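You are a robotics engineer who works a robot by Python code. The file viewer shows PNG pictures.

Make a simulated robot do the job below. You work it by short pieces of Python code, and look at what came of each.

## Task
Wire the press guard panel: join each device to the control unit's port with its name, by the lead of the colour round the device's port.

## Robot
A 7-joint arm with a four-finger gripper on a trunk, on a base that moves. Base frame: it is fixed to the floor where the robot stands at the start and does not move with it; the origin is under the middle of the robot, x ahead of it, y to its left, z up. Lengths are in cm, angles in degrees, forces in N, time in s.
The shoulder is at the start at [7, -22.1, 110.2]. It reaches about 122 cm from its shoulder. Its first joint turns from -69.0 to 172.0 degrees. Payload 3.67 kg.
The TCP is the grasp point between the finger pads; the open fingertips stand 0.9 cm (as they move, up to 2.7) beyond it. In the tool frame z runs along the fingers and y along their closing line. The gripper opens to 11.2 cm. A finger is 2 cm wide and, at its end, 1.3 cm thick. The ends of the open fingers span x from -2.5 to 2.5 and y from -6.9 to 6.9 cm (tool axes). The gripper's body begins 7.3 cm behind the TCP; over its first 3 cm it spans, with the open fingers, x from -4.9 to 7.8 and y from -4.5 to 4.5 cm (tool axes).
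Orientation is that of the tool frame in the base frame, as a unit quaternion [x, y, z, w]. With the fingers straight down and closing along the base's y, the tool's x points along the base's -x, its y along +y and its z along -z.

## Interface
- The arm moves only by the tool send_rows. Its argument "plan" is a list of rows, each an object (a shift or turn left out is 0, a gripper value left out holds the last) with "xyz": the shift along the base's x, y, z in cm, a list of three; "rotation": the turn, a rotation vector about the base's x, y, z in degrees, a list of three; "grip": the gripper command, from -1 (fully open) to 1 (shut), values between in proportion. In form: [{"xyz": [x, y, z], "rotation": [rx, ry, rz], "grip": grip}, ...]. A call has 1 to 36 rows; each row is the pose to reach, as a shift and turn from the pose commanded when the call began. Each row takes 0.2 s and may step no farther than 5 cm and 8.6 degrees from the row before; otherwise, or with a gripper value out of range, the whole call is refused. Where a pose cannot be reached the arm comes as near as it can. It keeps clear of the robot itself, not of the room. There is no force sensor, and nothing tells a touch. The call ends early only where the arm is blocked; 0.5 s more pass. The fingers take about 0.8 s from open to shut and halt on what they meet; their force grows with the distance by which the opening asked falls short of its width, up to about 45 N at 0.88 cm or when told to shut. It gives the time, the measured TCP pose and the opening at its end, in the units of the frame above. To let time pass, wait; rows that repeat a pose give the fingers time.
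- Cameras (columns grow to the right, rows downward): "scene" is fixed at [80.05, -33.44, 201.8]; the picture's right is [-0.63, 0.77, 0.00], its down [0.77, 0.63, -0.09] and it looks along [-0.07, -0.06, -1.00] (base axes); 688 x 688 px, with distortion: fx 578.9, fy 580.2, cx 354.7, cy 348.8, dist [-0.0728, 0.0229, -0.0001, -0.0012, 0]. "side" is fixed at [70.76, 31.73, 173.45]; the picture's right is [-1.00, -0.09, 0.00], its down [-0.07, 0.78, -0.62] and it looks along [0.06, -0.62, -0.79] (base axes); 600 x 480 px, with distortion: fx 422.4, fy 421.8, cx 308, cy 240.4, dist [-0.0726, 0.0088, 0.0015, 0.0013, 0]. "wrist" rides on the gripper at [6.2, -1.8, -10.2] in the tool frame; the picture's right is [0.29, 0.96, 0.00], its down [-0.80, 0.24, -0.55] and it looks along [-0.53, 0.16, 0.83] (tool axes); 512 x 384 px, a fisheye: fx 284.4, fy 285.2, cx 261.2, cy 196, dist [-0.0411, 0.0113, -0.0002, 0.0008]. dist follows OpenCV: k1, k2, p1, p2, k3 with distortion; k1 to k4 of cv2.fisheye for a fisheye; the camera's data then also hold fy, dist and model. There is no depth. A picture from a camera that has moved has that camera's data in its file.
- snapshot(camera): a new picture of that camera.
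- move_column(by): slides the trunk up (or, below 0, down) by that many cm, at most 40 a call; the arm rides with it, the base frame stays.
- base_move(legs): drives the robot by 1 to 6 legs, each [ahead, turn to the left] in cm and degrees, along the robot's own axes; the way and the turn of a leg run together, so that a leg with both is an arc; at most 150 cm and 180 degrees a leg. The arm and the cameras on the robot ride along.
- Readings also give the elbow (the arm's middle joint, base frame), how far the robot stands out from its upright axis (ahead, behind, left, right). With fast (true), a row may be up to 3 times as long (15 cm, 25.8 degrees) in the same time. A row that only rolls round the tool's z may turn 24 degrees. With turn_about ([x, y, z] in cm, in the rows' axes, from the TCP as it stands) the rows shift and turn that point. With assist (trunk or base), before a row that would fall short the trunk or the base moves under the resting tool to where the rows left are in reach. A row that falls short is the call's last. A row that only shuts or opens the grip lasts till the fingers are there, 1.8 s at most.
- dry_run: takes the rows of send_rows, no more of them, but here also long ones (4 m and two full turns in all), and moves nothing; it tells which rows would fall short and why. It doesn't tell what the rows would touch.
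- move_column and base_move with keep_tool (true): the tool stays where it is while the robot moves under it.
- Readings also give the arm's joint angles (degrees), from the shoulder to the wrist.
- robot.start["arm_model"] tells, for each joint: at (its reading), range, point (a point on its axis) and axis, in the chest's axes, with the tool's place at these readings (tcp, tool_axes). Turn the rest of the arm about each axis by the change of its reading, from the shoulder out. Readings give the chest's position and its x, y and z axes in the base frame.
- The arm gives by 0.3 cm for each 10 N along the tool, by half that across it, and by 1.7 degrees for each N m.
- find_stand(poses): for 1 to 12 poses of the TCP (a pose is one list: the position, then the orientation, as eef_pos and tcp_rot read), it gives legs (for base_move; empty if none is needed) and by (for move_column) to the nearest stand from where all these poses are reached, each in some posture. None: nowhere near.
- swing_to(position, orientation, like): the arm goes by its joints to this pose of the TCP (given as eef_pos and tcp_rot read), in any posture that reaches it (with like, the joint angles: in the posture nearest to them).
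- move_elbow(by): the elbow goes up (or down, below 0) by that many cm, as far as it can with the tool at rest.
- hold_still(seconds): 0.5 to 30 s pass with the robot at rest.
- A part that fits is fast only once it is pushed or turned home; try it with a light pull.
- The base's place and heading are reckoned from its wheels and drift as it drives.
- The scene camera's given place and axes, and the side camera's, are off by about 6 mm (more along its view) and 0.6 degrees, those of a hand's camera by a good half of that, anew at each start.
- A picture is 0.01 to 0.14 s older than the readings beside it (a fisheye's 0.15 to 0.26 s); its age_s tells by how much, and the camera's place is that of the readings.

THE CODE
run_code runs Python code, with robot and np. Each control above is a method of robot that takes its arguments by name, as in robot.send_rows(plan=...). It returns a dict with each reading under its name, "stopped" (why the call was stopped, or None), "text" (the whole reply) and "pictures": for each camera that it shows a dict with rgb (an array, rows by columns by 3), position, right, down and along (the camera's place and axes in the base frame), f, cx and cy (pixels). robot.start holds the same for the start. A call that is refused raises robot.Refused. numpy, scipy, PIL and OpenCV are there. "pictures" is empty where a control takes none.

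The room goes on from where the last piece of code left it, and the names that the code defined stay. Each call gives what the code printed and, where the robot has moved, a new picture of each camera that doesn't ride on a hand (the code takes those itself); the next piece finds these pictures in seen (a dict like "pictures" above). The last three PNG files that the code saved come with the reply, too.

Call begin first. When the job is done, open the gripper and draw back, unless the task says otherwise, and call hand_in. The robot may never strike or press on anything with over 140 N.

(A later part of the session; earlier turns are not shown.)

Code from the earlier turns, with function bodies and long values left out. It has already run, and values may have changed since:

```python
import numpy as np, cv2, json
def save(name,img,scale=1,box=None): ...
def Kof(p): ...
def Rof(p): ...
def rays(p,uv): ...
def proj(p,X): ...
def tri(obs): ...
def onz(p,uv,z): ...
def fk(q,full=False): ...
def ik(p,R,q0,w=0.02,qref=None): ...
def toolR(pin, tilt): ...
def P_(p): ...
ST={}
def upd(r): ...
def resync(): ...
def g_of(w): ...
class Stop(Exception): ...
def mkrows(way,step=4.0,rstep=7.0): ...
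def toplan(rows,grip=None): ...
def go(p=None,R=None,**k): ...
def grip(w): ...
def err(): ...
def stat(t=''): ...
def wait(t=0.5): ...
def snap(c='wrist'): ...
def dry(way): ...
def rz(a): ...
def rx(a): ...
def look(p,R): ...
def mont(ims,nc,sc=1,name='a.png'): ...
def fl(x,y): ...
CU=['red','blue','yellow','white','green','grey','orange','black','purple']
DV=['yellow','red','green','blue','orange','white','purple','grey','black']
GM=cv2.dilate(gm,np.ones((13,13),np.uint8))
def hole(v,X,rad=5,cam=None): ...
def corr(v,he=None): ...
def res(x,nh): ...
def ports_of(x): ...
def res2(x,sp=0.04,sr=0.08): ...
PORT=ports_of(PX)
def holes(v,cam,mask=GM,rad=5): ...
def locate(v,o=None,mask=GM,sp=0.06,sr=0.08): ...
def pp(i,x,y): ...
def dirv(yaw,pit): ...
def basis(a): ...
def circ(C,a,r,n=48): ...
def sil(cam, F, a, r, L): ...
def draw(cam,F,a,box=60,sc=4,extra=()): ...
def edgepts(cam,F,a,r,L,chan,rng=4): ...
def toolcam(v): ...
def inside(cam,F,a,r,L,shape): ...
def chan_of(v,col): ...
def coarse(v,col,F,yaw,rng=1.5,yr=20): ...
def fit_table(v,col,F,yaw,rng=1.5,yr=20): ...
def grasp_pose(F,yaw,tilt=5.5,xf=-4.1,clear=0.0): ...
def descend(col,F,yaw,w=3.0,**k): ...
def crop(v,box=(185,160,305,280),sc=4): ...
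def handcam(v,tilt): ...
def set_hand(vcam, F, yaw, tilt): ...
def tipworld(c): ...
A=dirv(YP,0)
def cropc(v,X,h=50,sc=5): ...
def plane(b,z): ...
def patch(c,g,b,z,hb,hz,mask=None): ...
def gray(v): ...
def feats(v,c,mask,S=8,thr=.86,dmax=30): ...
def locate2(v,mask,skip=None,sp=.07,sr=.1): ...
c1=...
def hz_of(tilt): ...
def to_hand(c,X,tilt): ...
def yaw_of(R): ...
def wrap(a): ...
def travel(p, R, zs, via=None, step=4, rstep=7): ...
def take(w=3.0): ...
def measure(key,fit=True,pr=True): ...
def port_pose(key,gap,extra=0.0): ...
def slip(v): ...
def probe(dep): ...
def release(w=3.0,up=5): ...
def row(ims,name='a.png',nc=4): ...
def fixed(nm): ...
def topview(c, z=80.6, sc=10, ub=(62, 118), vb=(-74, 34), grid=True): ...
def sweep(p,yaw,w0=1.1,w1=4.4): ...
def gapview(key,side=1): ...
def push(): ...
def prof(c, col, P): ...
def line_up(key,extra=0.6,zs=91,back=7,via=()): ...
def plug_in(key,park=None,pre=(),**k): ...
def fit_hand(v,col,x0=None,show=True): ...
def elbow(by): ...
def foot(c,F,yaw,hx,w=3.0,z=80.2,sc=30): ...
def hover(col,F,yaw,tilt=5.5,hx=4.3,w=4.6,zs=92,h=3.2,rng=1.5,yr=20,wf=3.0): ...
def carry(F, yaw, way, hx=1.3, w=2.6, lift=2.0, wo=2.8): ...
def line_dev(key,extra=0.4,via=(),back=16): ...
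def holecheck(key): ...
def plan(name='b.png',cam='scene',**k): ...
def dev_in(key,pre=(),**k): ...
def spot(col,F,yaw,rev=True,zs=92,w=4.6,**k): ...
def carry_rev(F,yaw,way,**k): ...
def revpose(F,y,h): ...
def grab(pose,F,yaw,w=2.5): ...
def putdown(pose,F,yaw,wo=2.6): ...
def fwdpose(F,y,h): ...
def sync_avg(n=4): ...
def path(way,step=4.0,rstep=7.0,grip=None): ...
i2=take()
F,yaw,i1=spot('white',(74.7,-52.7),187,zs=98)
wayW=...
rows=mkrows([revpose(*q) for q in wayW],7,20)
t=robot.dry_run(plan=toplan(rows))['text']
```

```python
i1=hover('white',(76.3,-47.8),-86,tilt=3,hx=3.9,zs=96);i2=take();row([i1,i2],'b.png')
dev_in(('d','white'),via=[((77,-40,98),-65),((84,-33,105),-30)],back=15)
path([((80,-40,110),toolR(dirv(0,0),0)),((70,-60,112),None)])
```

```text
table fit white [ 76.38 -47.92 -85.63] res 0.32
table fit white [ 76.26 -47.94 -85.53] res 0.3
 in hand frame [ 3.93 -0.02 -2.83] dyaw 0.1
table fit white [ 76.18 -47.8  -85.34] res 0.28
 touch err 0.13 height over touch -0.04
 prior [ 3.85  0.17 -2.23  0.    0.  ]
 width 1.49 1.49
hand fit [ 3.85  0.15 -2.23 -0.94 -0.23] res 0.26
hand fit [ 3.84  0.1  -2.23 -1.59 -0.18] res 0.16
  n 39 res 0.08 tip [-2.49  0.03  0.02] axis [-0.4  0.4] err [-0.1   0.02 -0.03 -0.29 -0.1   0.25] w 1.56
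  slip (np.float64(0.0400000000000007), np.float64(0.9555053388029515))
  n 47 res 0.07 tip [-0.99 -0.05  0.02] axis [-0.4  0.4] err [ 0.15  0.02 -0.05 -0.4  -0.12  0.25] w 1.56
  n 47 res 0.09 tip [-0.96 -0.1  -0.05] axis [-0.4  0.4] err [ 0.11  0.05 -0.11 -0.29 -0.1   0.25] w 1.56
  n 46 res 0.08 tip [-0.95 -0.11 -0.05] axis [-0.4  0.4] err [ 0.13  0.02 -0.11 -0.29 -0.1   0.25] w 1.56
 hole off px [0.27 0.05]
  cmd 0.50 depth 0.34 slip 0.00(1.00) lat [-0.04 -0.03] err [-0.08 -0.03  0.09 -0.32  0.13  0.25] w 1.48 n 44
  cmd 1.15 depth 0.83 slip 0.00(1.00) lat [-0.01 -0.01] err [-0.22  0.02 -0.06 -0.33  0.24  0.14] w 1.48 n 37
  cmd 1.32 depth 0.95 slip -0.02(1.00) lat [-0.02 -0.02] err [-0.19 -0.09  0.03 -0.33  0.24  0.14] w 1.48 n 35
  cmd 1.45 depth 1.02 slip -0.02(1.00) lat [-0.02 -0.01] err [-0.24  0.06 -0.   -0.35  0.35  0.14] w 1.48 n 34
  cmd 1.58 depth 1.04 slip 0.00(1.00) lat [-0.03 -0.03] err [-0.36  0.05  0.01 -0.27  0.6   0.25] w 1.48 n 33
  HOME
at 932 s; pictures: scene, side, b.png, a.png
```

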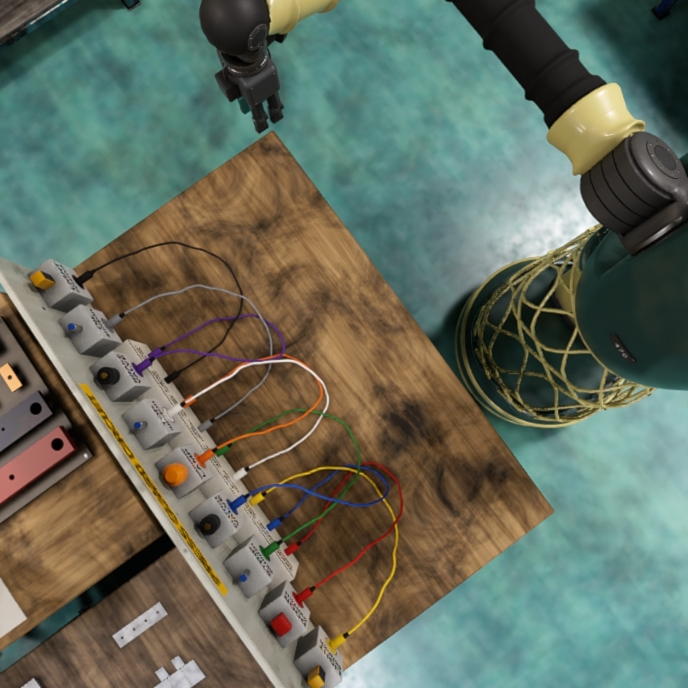

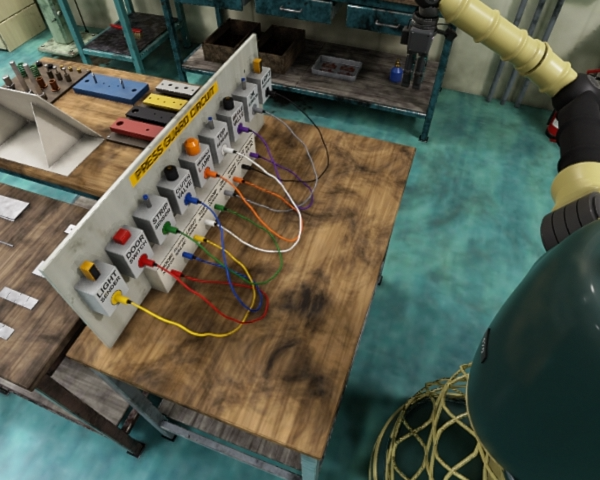

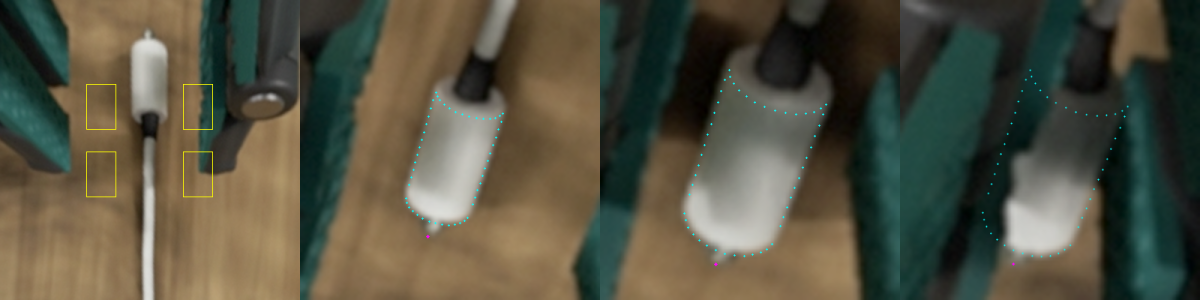

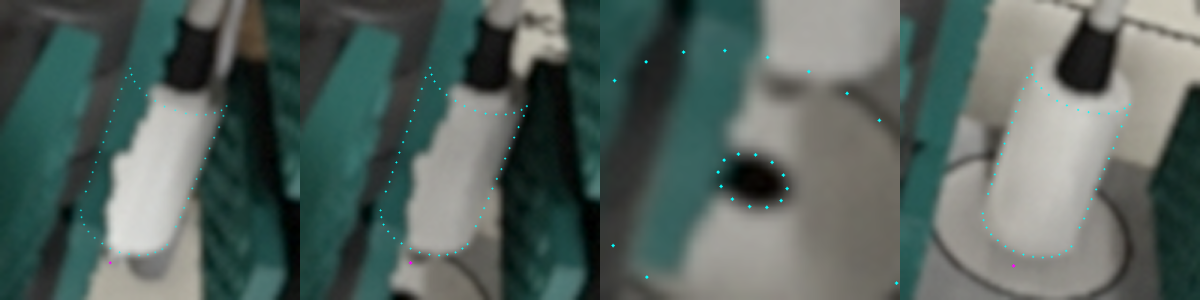

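```python
grip(11.2);go((90,-59,110),toolR((1,0),8))
FV=[]
for vv in np.arange(-59,22,10):
    go((104.5,vv,104.5),toolR((1,0),8),step=3);wait();v=snap();c=locate2(v,GM);FV.append(c)
go((88,15,112));print([c['n'] for c in FV])
def best(key):
    sc_=[]
    for c in FV:
        X=[PORT[key]-A*s_ for s_ in(0,1.4,2.8,3.8)];uv=proj(c,X).astype(int)
        ok=(uv[:,0]>20).all() and (uv[:,0]<490).all() and (uv[:,1]>12).all() and (uv[:,1]<370).all() and not GM[uv[:,1],uv[:,0]].any()
        dv=abs(c['position'][1]-PORT[key][1]);blocked=key[0]=='c' and any(np.linalg.norm(proj(c,PORT['d',k]-A*s_)[0]-proj(c,PORT[key]-A*1.4)[0])<24 for k in DV for s_ in(0,1.5,3,4.5))
        sc_.append(dv+(0 if ok else 99)+(30 if blocked else 0))
    return FV[int(np.argmin(sc_))]
mont([cv2.resize(draw(best(('d',k)),PORT['d',k],A,36,5),(300,300),interpolation=cv2.INTER_AREA) for k in DV],5,1,'a.png')
mont([draw(best(('c',k)),PORT['c',k],A,25,6) for k in CU],5,1,'b.png')
mont([FV[i]['rgb'][::-1,::-1] for i in(7,5,3,1)],2,1.3,'c.png')
```

```text
[28, 24, 31, 31, 31, 32, 35, 33, 22]
at 955 s; pictures: scene, side, a.png, b.png, c.png
```

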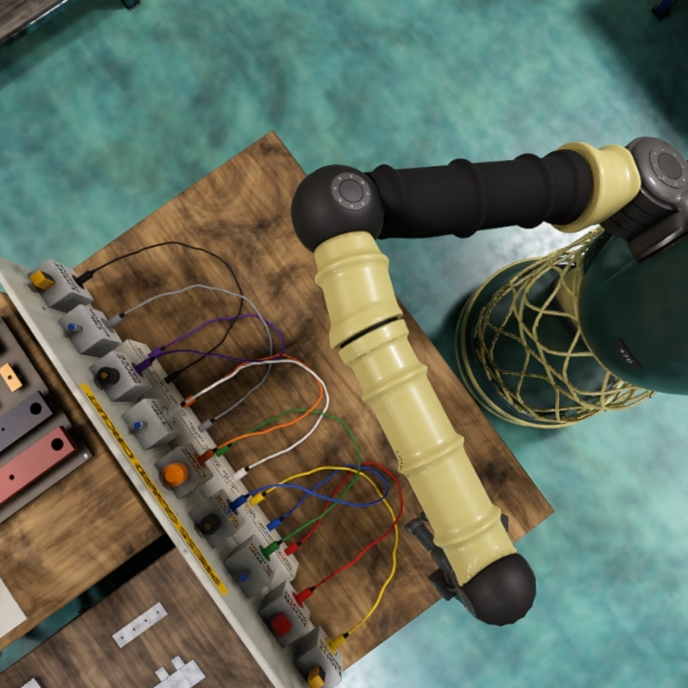

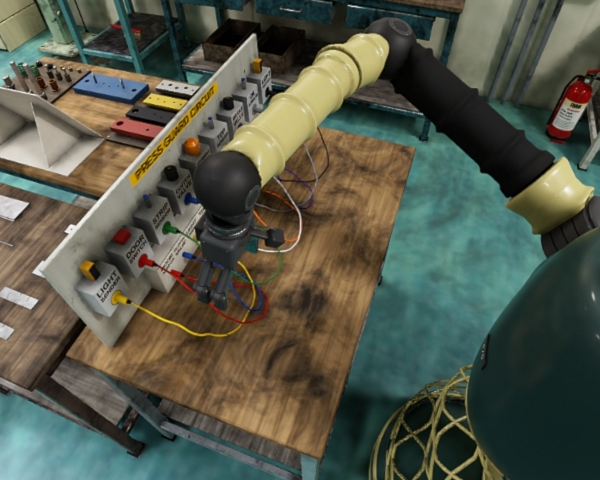

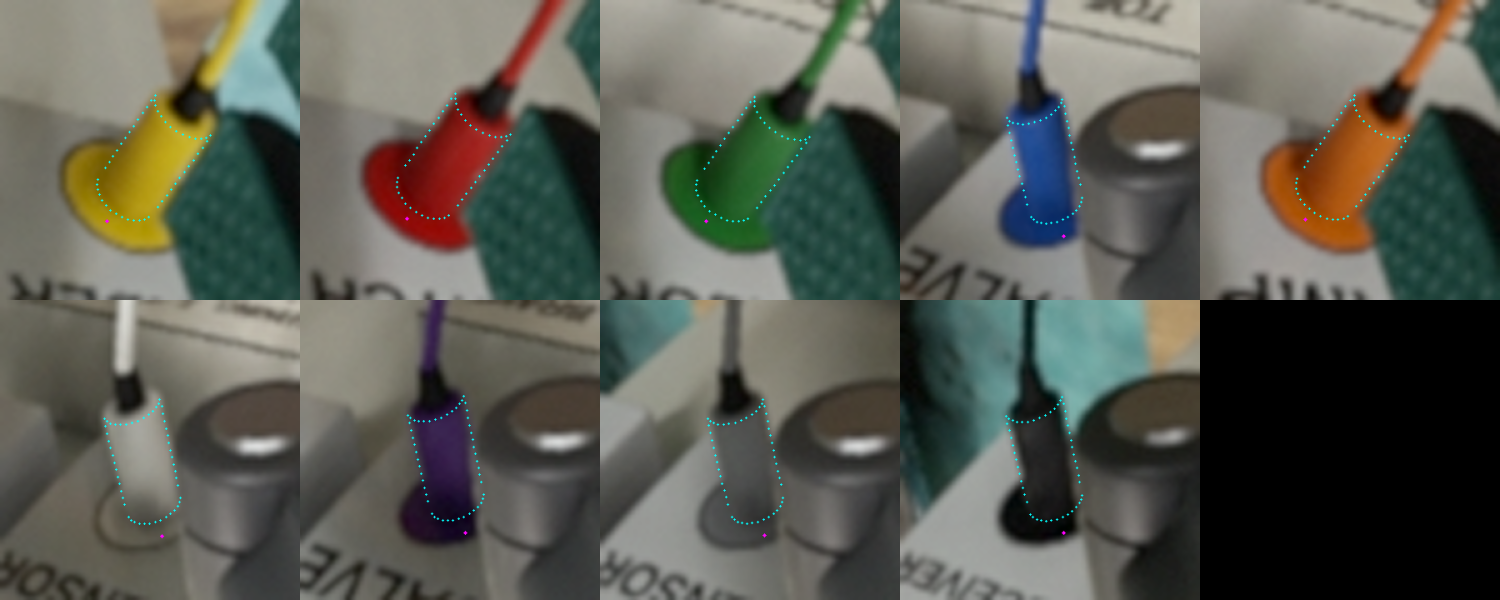

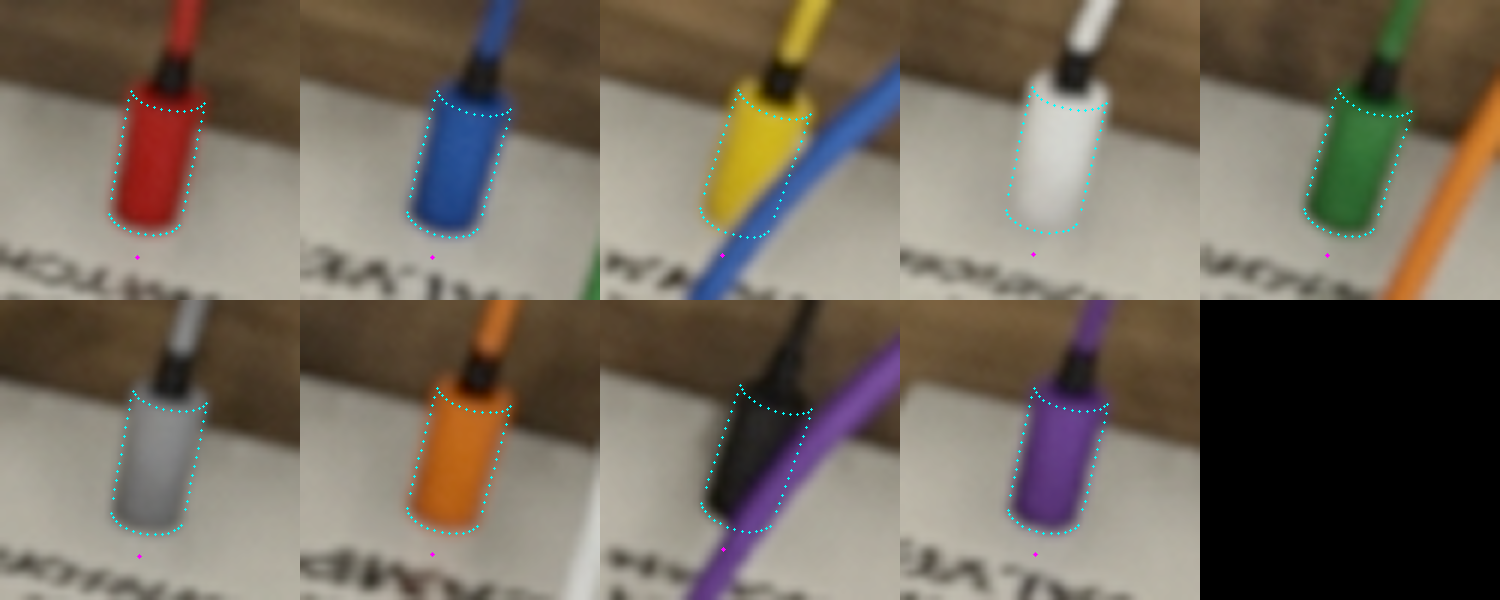

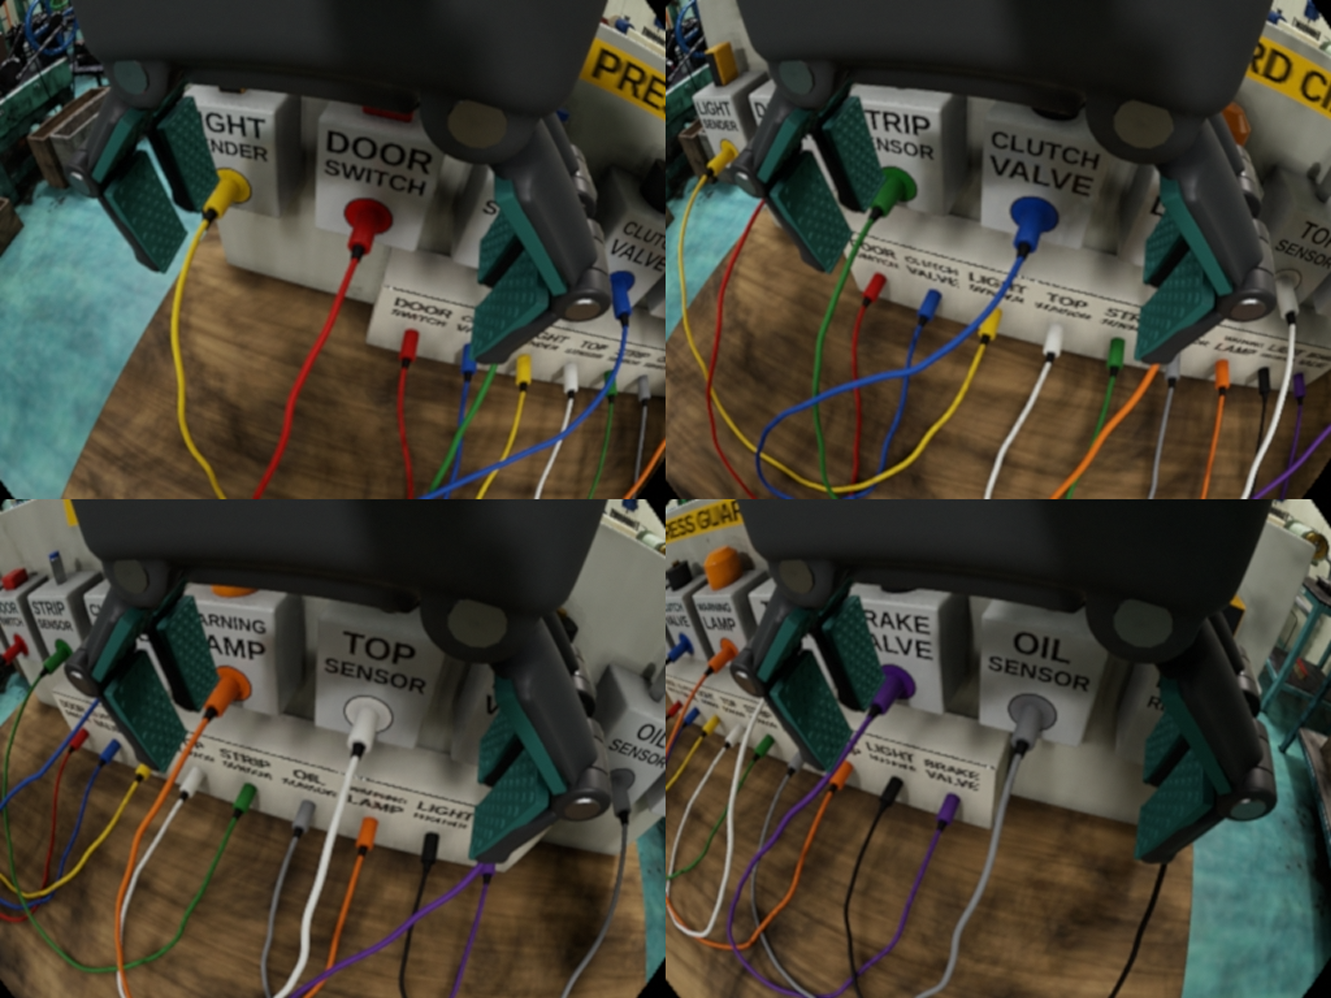

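```python
c0=fixed('side')
path([((78,-20,116),toolR((1,0),0)),((66,-52,118),None)]);wait(5);stat()
c1=fixed('side');save('a.png',c1['rgb'],3,(60,40,360,360))
```

```text
STOPPED t: 961.1
eef_pos: [56.45, -58.74, 117.39]
tcp_rot: [0.129, 0.992, -0.002, -0.001]
grip_width: 11.23
joint angles: [149.8, 87.8, 61.9, 119.4, -71.6, -116.3, 35.3]
elbow: [15.53, -70.34, 117.44]
out of reach, approached as far as the arm can: row 17 (row 17: joint 1, 6 at its end (1 is at the shoulder); short by 2.6 cm and 0.0 degrees)
joints allow a turn about the tool's z of: [130.0, -200.0]
trunk travel left (down, up): [-58.7, 25.3]
robot x, y, heading: [23.53, 4.23, -14.7]
stands out: [54.4, 28.0, 30.0, 82.2]
chest position: [23.6, 4.1, 113.69]
chest axes: [[0.9673, -0.2537, -0.0001], [0.2537, 0.9673, 0.0008], [-0.0001, -0.0008, 1.0]]
Traceback (most recent call last):
  File "code83", line 3, in <module>
    path([((78,-20,116),toolR((1,0),0)),((66,-52,118),None)]);wait(5);stat()
    ~~~~^^^^^^^^^^^^^^^^^^^^^^^^^^^^^^^^^^^^^^^^^^^^^^^^^^^^^
  File "code73", line 10, in path
    print('STOPPED',r['text']);resync();raise Stop(r['stopped'])
                                        ^^^^^^^^^^^^^^^^^^^^^^^^
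Stop: None
at 961 s; pictures: scene, side
```

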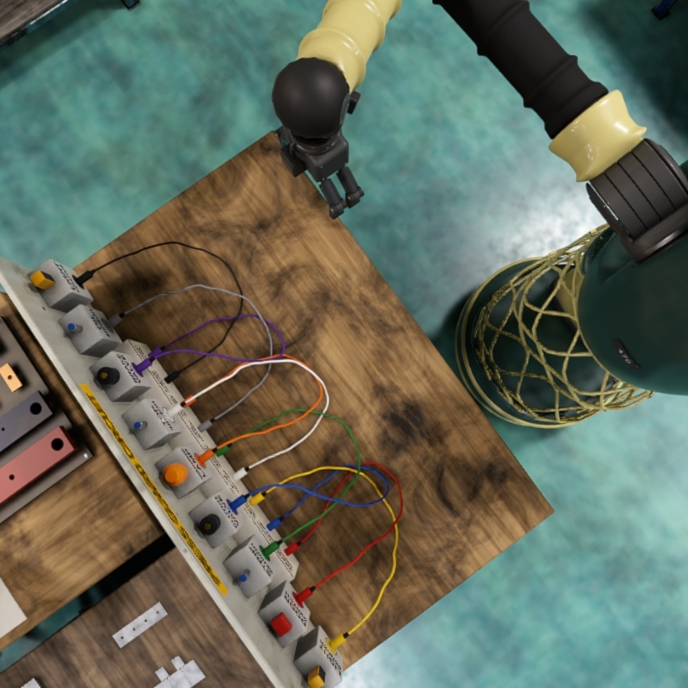

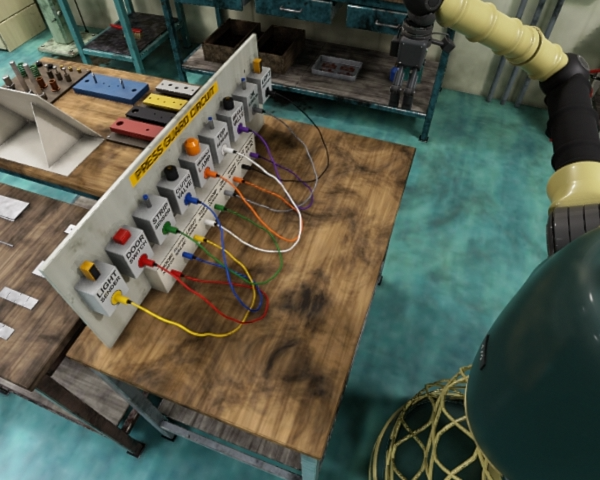

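```python
go(ST['cp']+[2,0,-6],step=2);wait(5);stat()
c1=fixed('side');save('a.png',c1['rgb'],3,(60,40,360,360))
```

```text
p [ 71.59 -42.47 111.36] err [ 0.08  0.02 -0.03  0.    0.    0.  ] w 11.23 q [ 146.   89.   58.  121.  -76. -111.   34.]
at 968 s; pictures: scene, side, a.png
```

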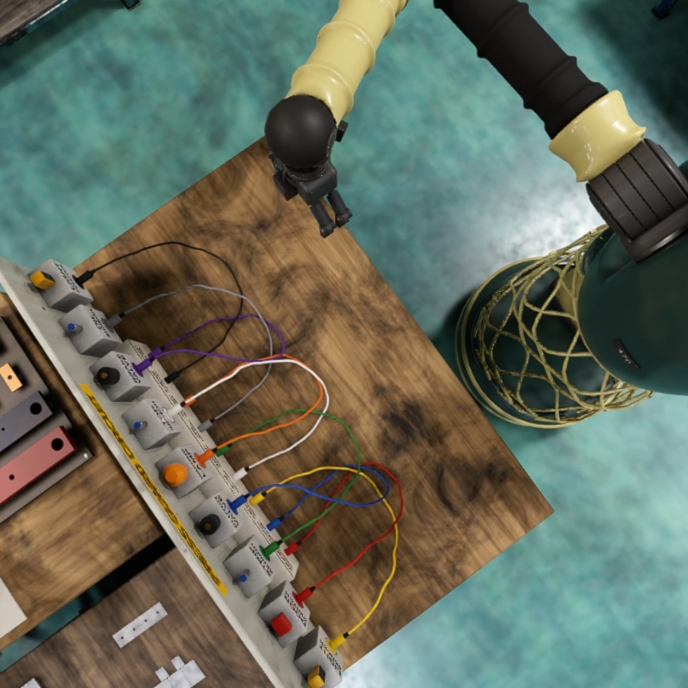

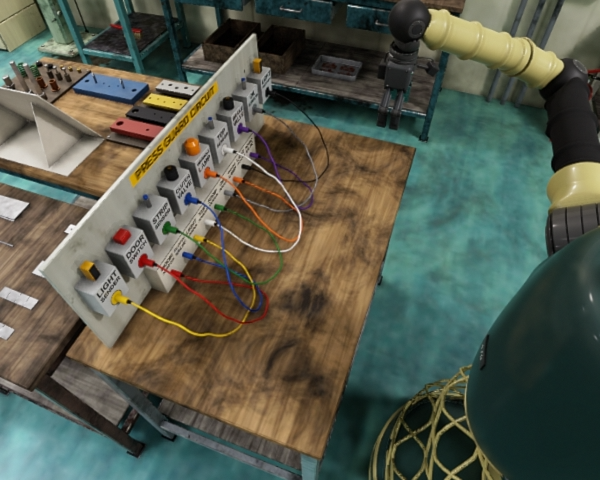

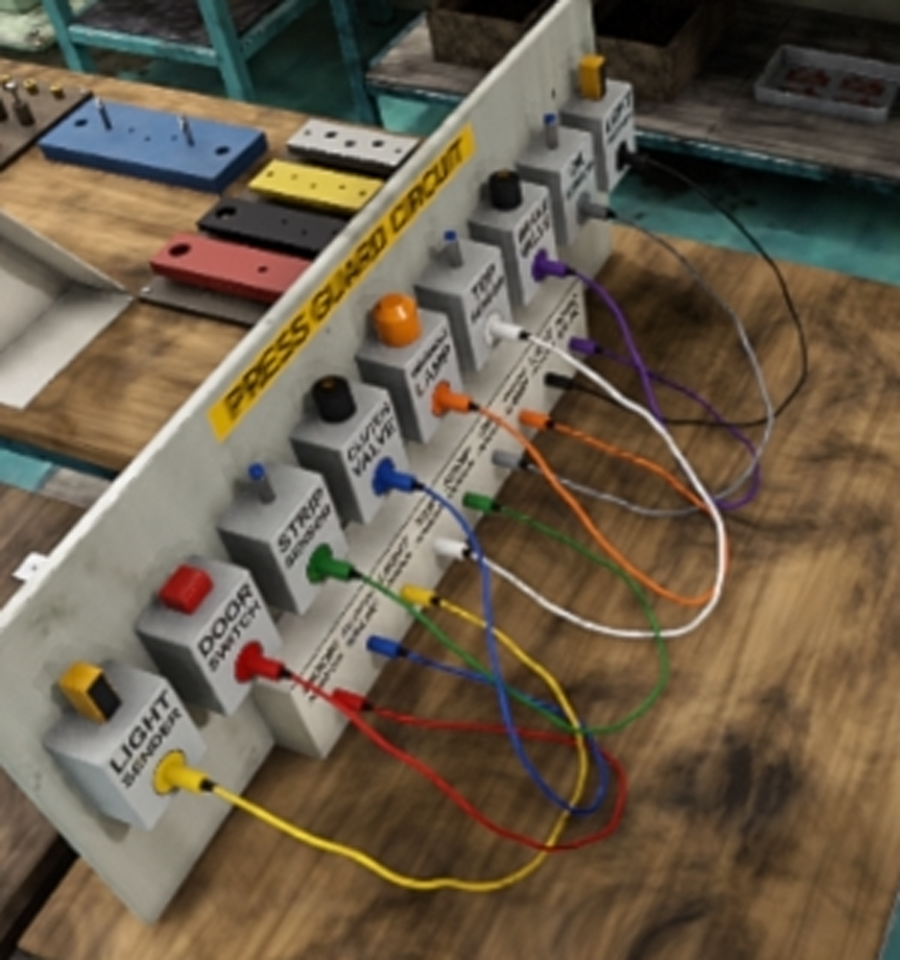

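Request:
hand_in()

```text
Handed in.
```

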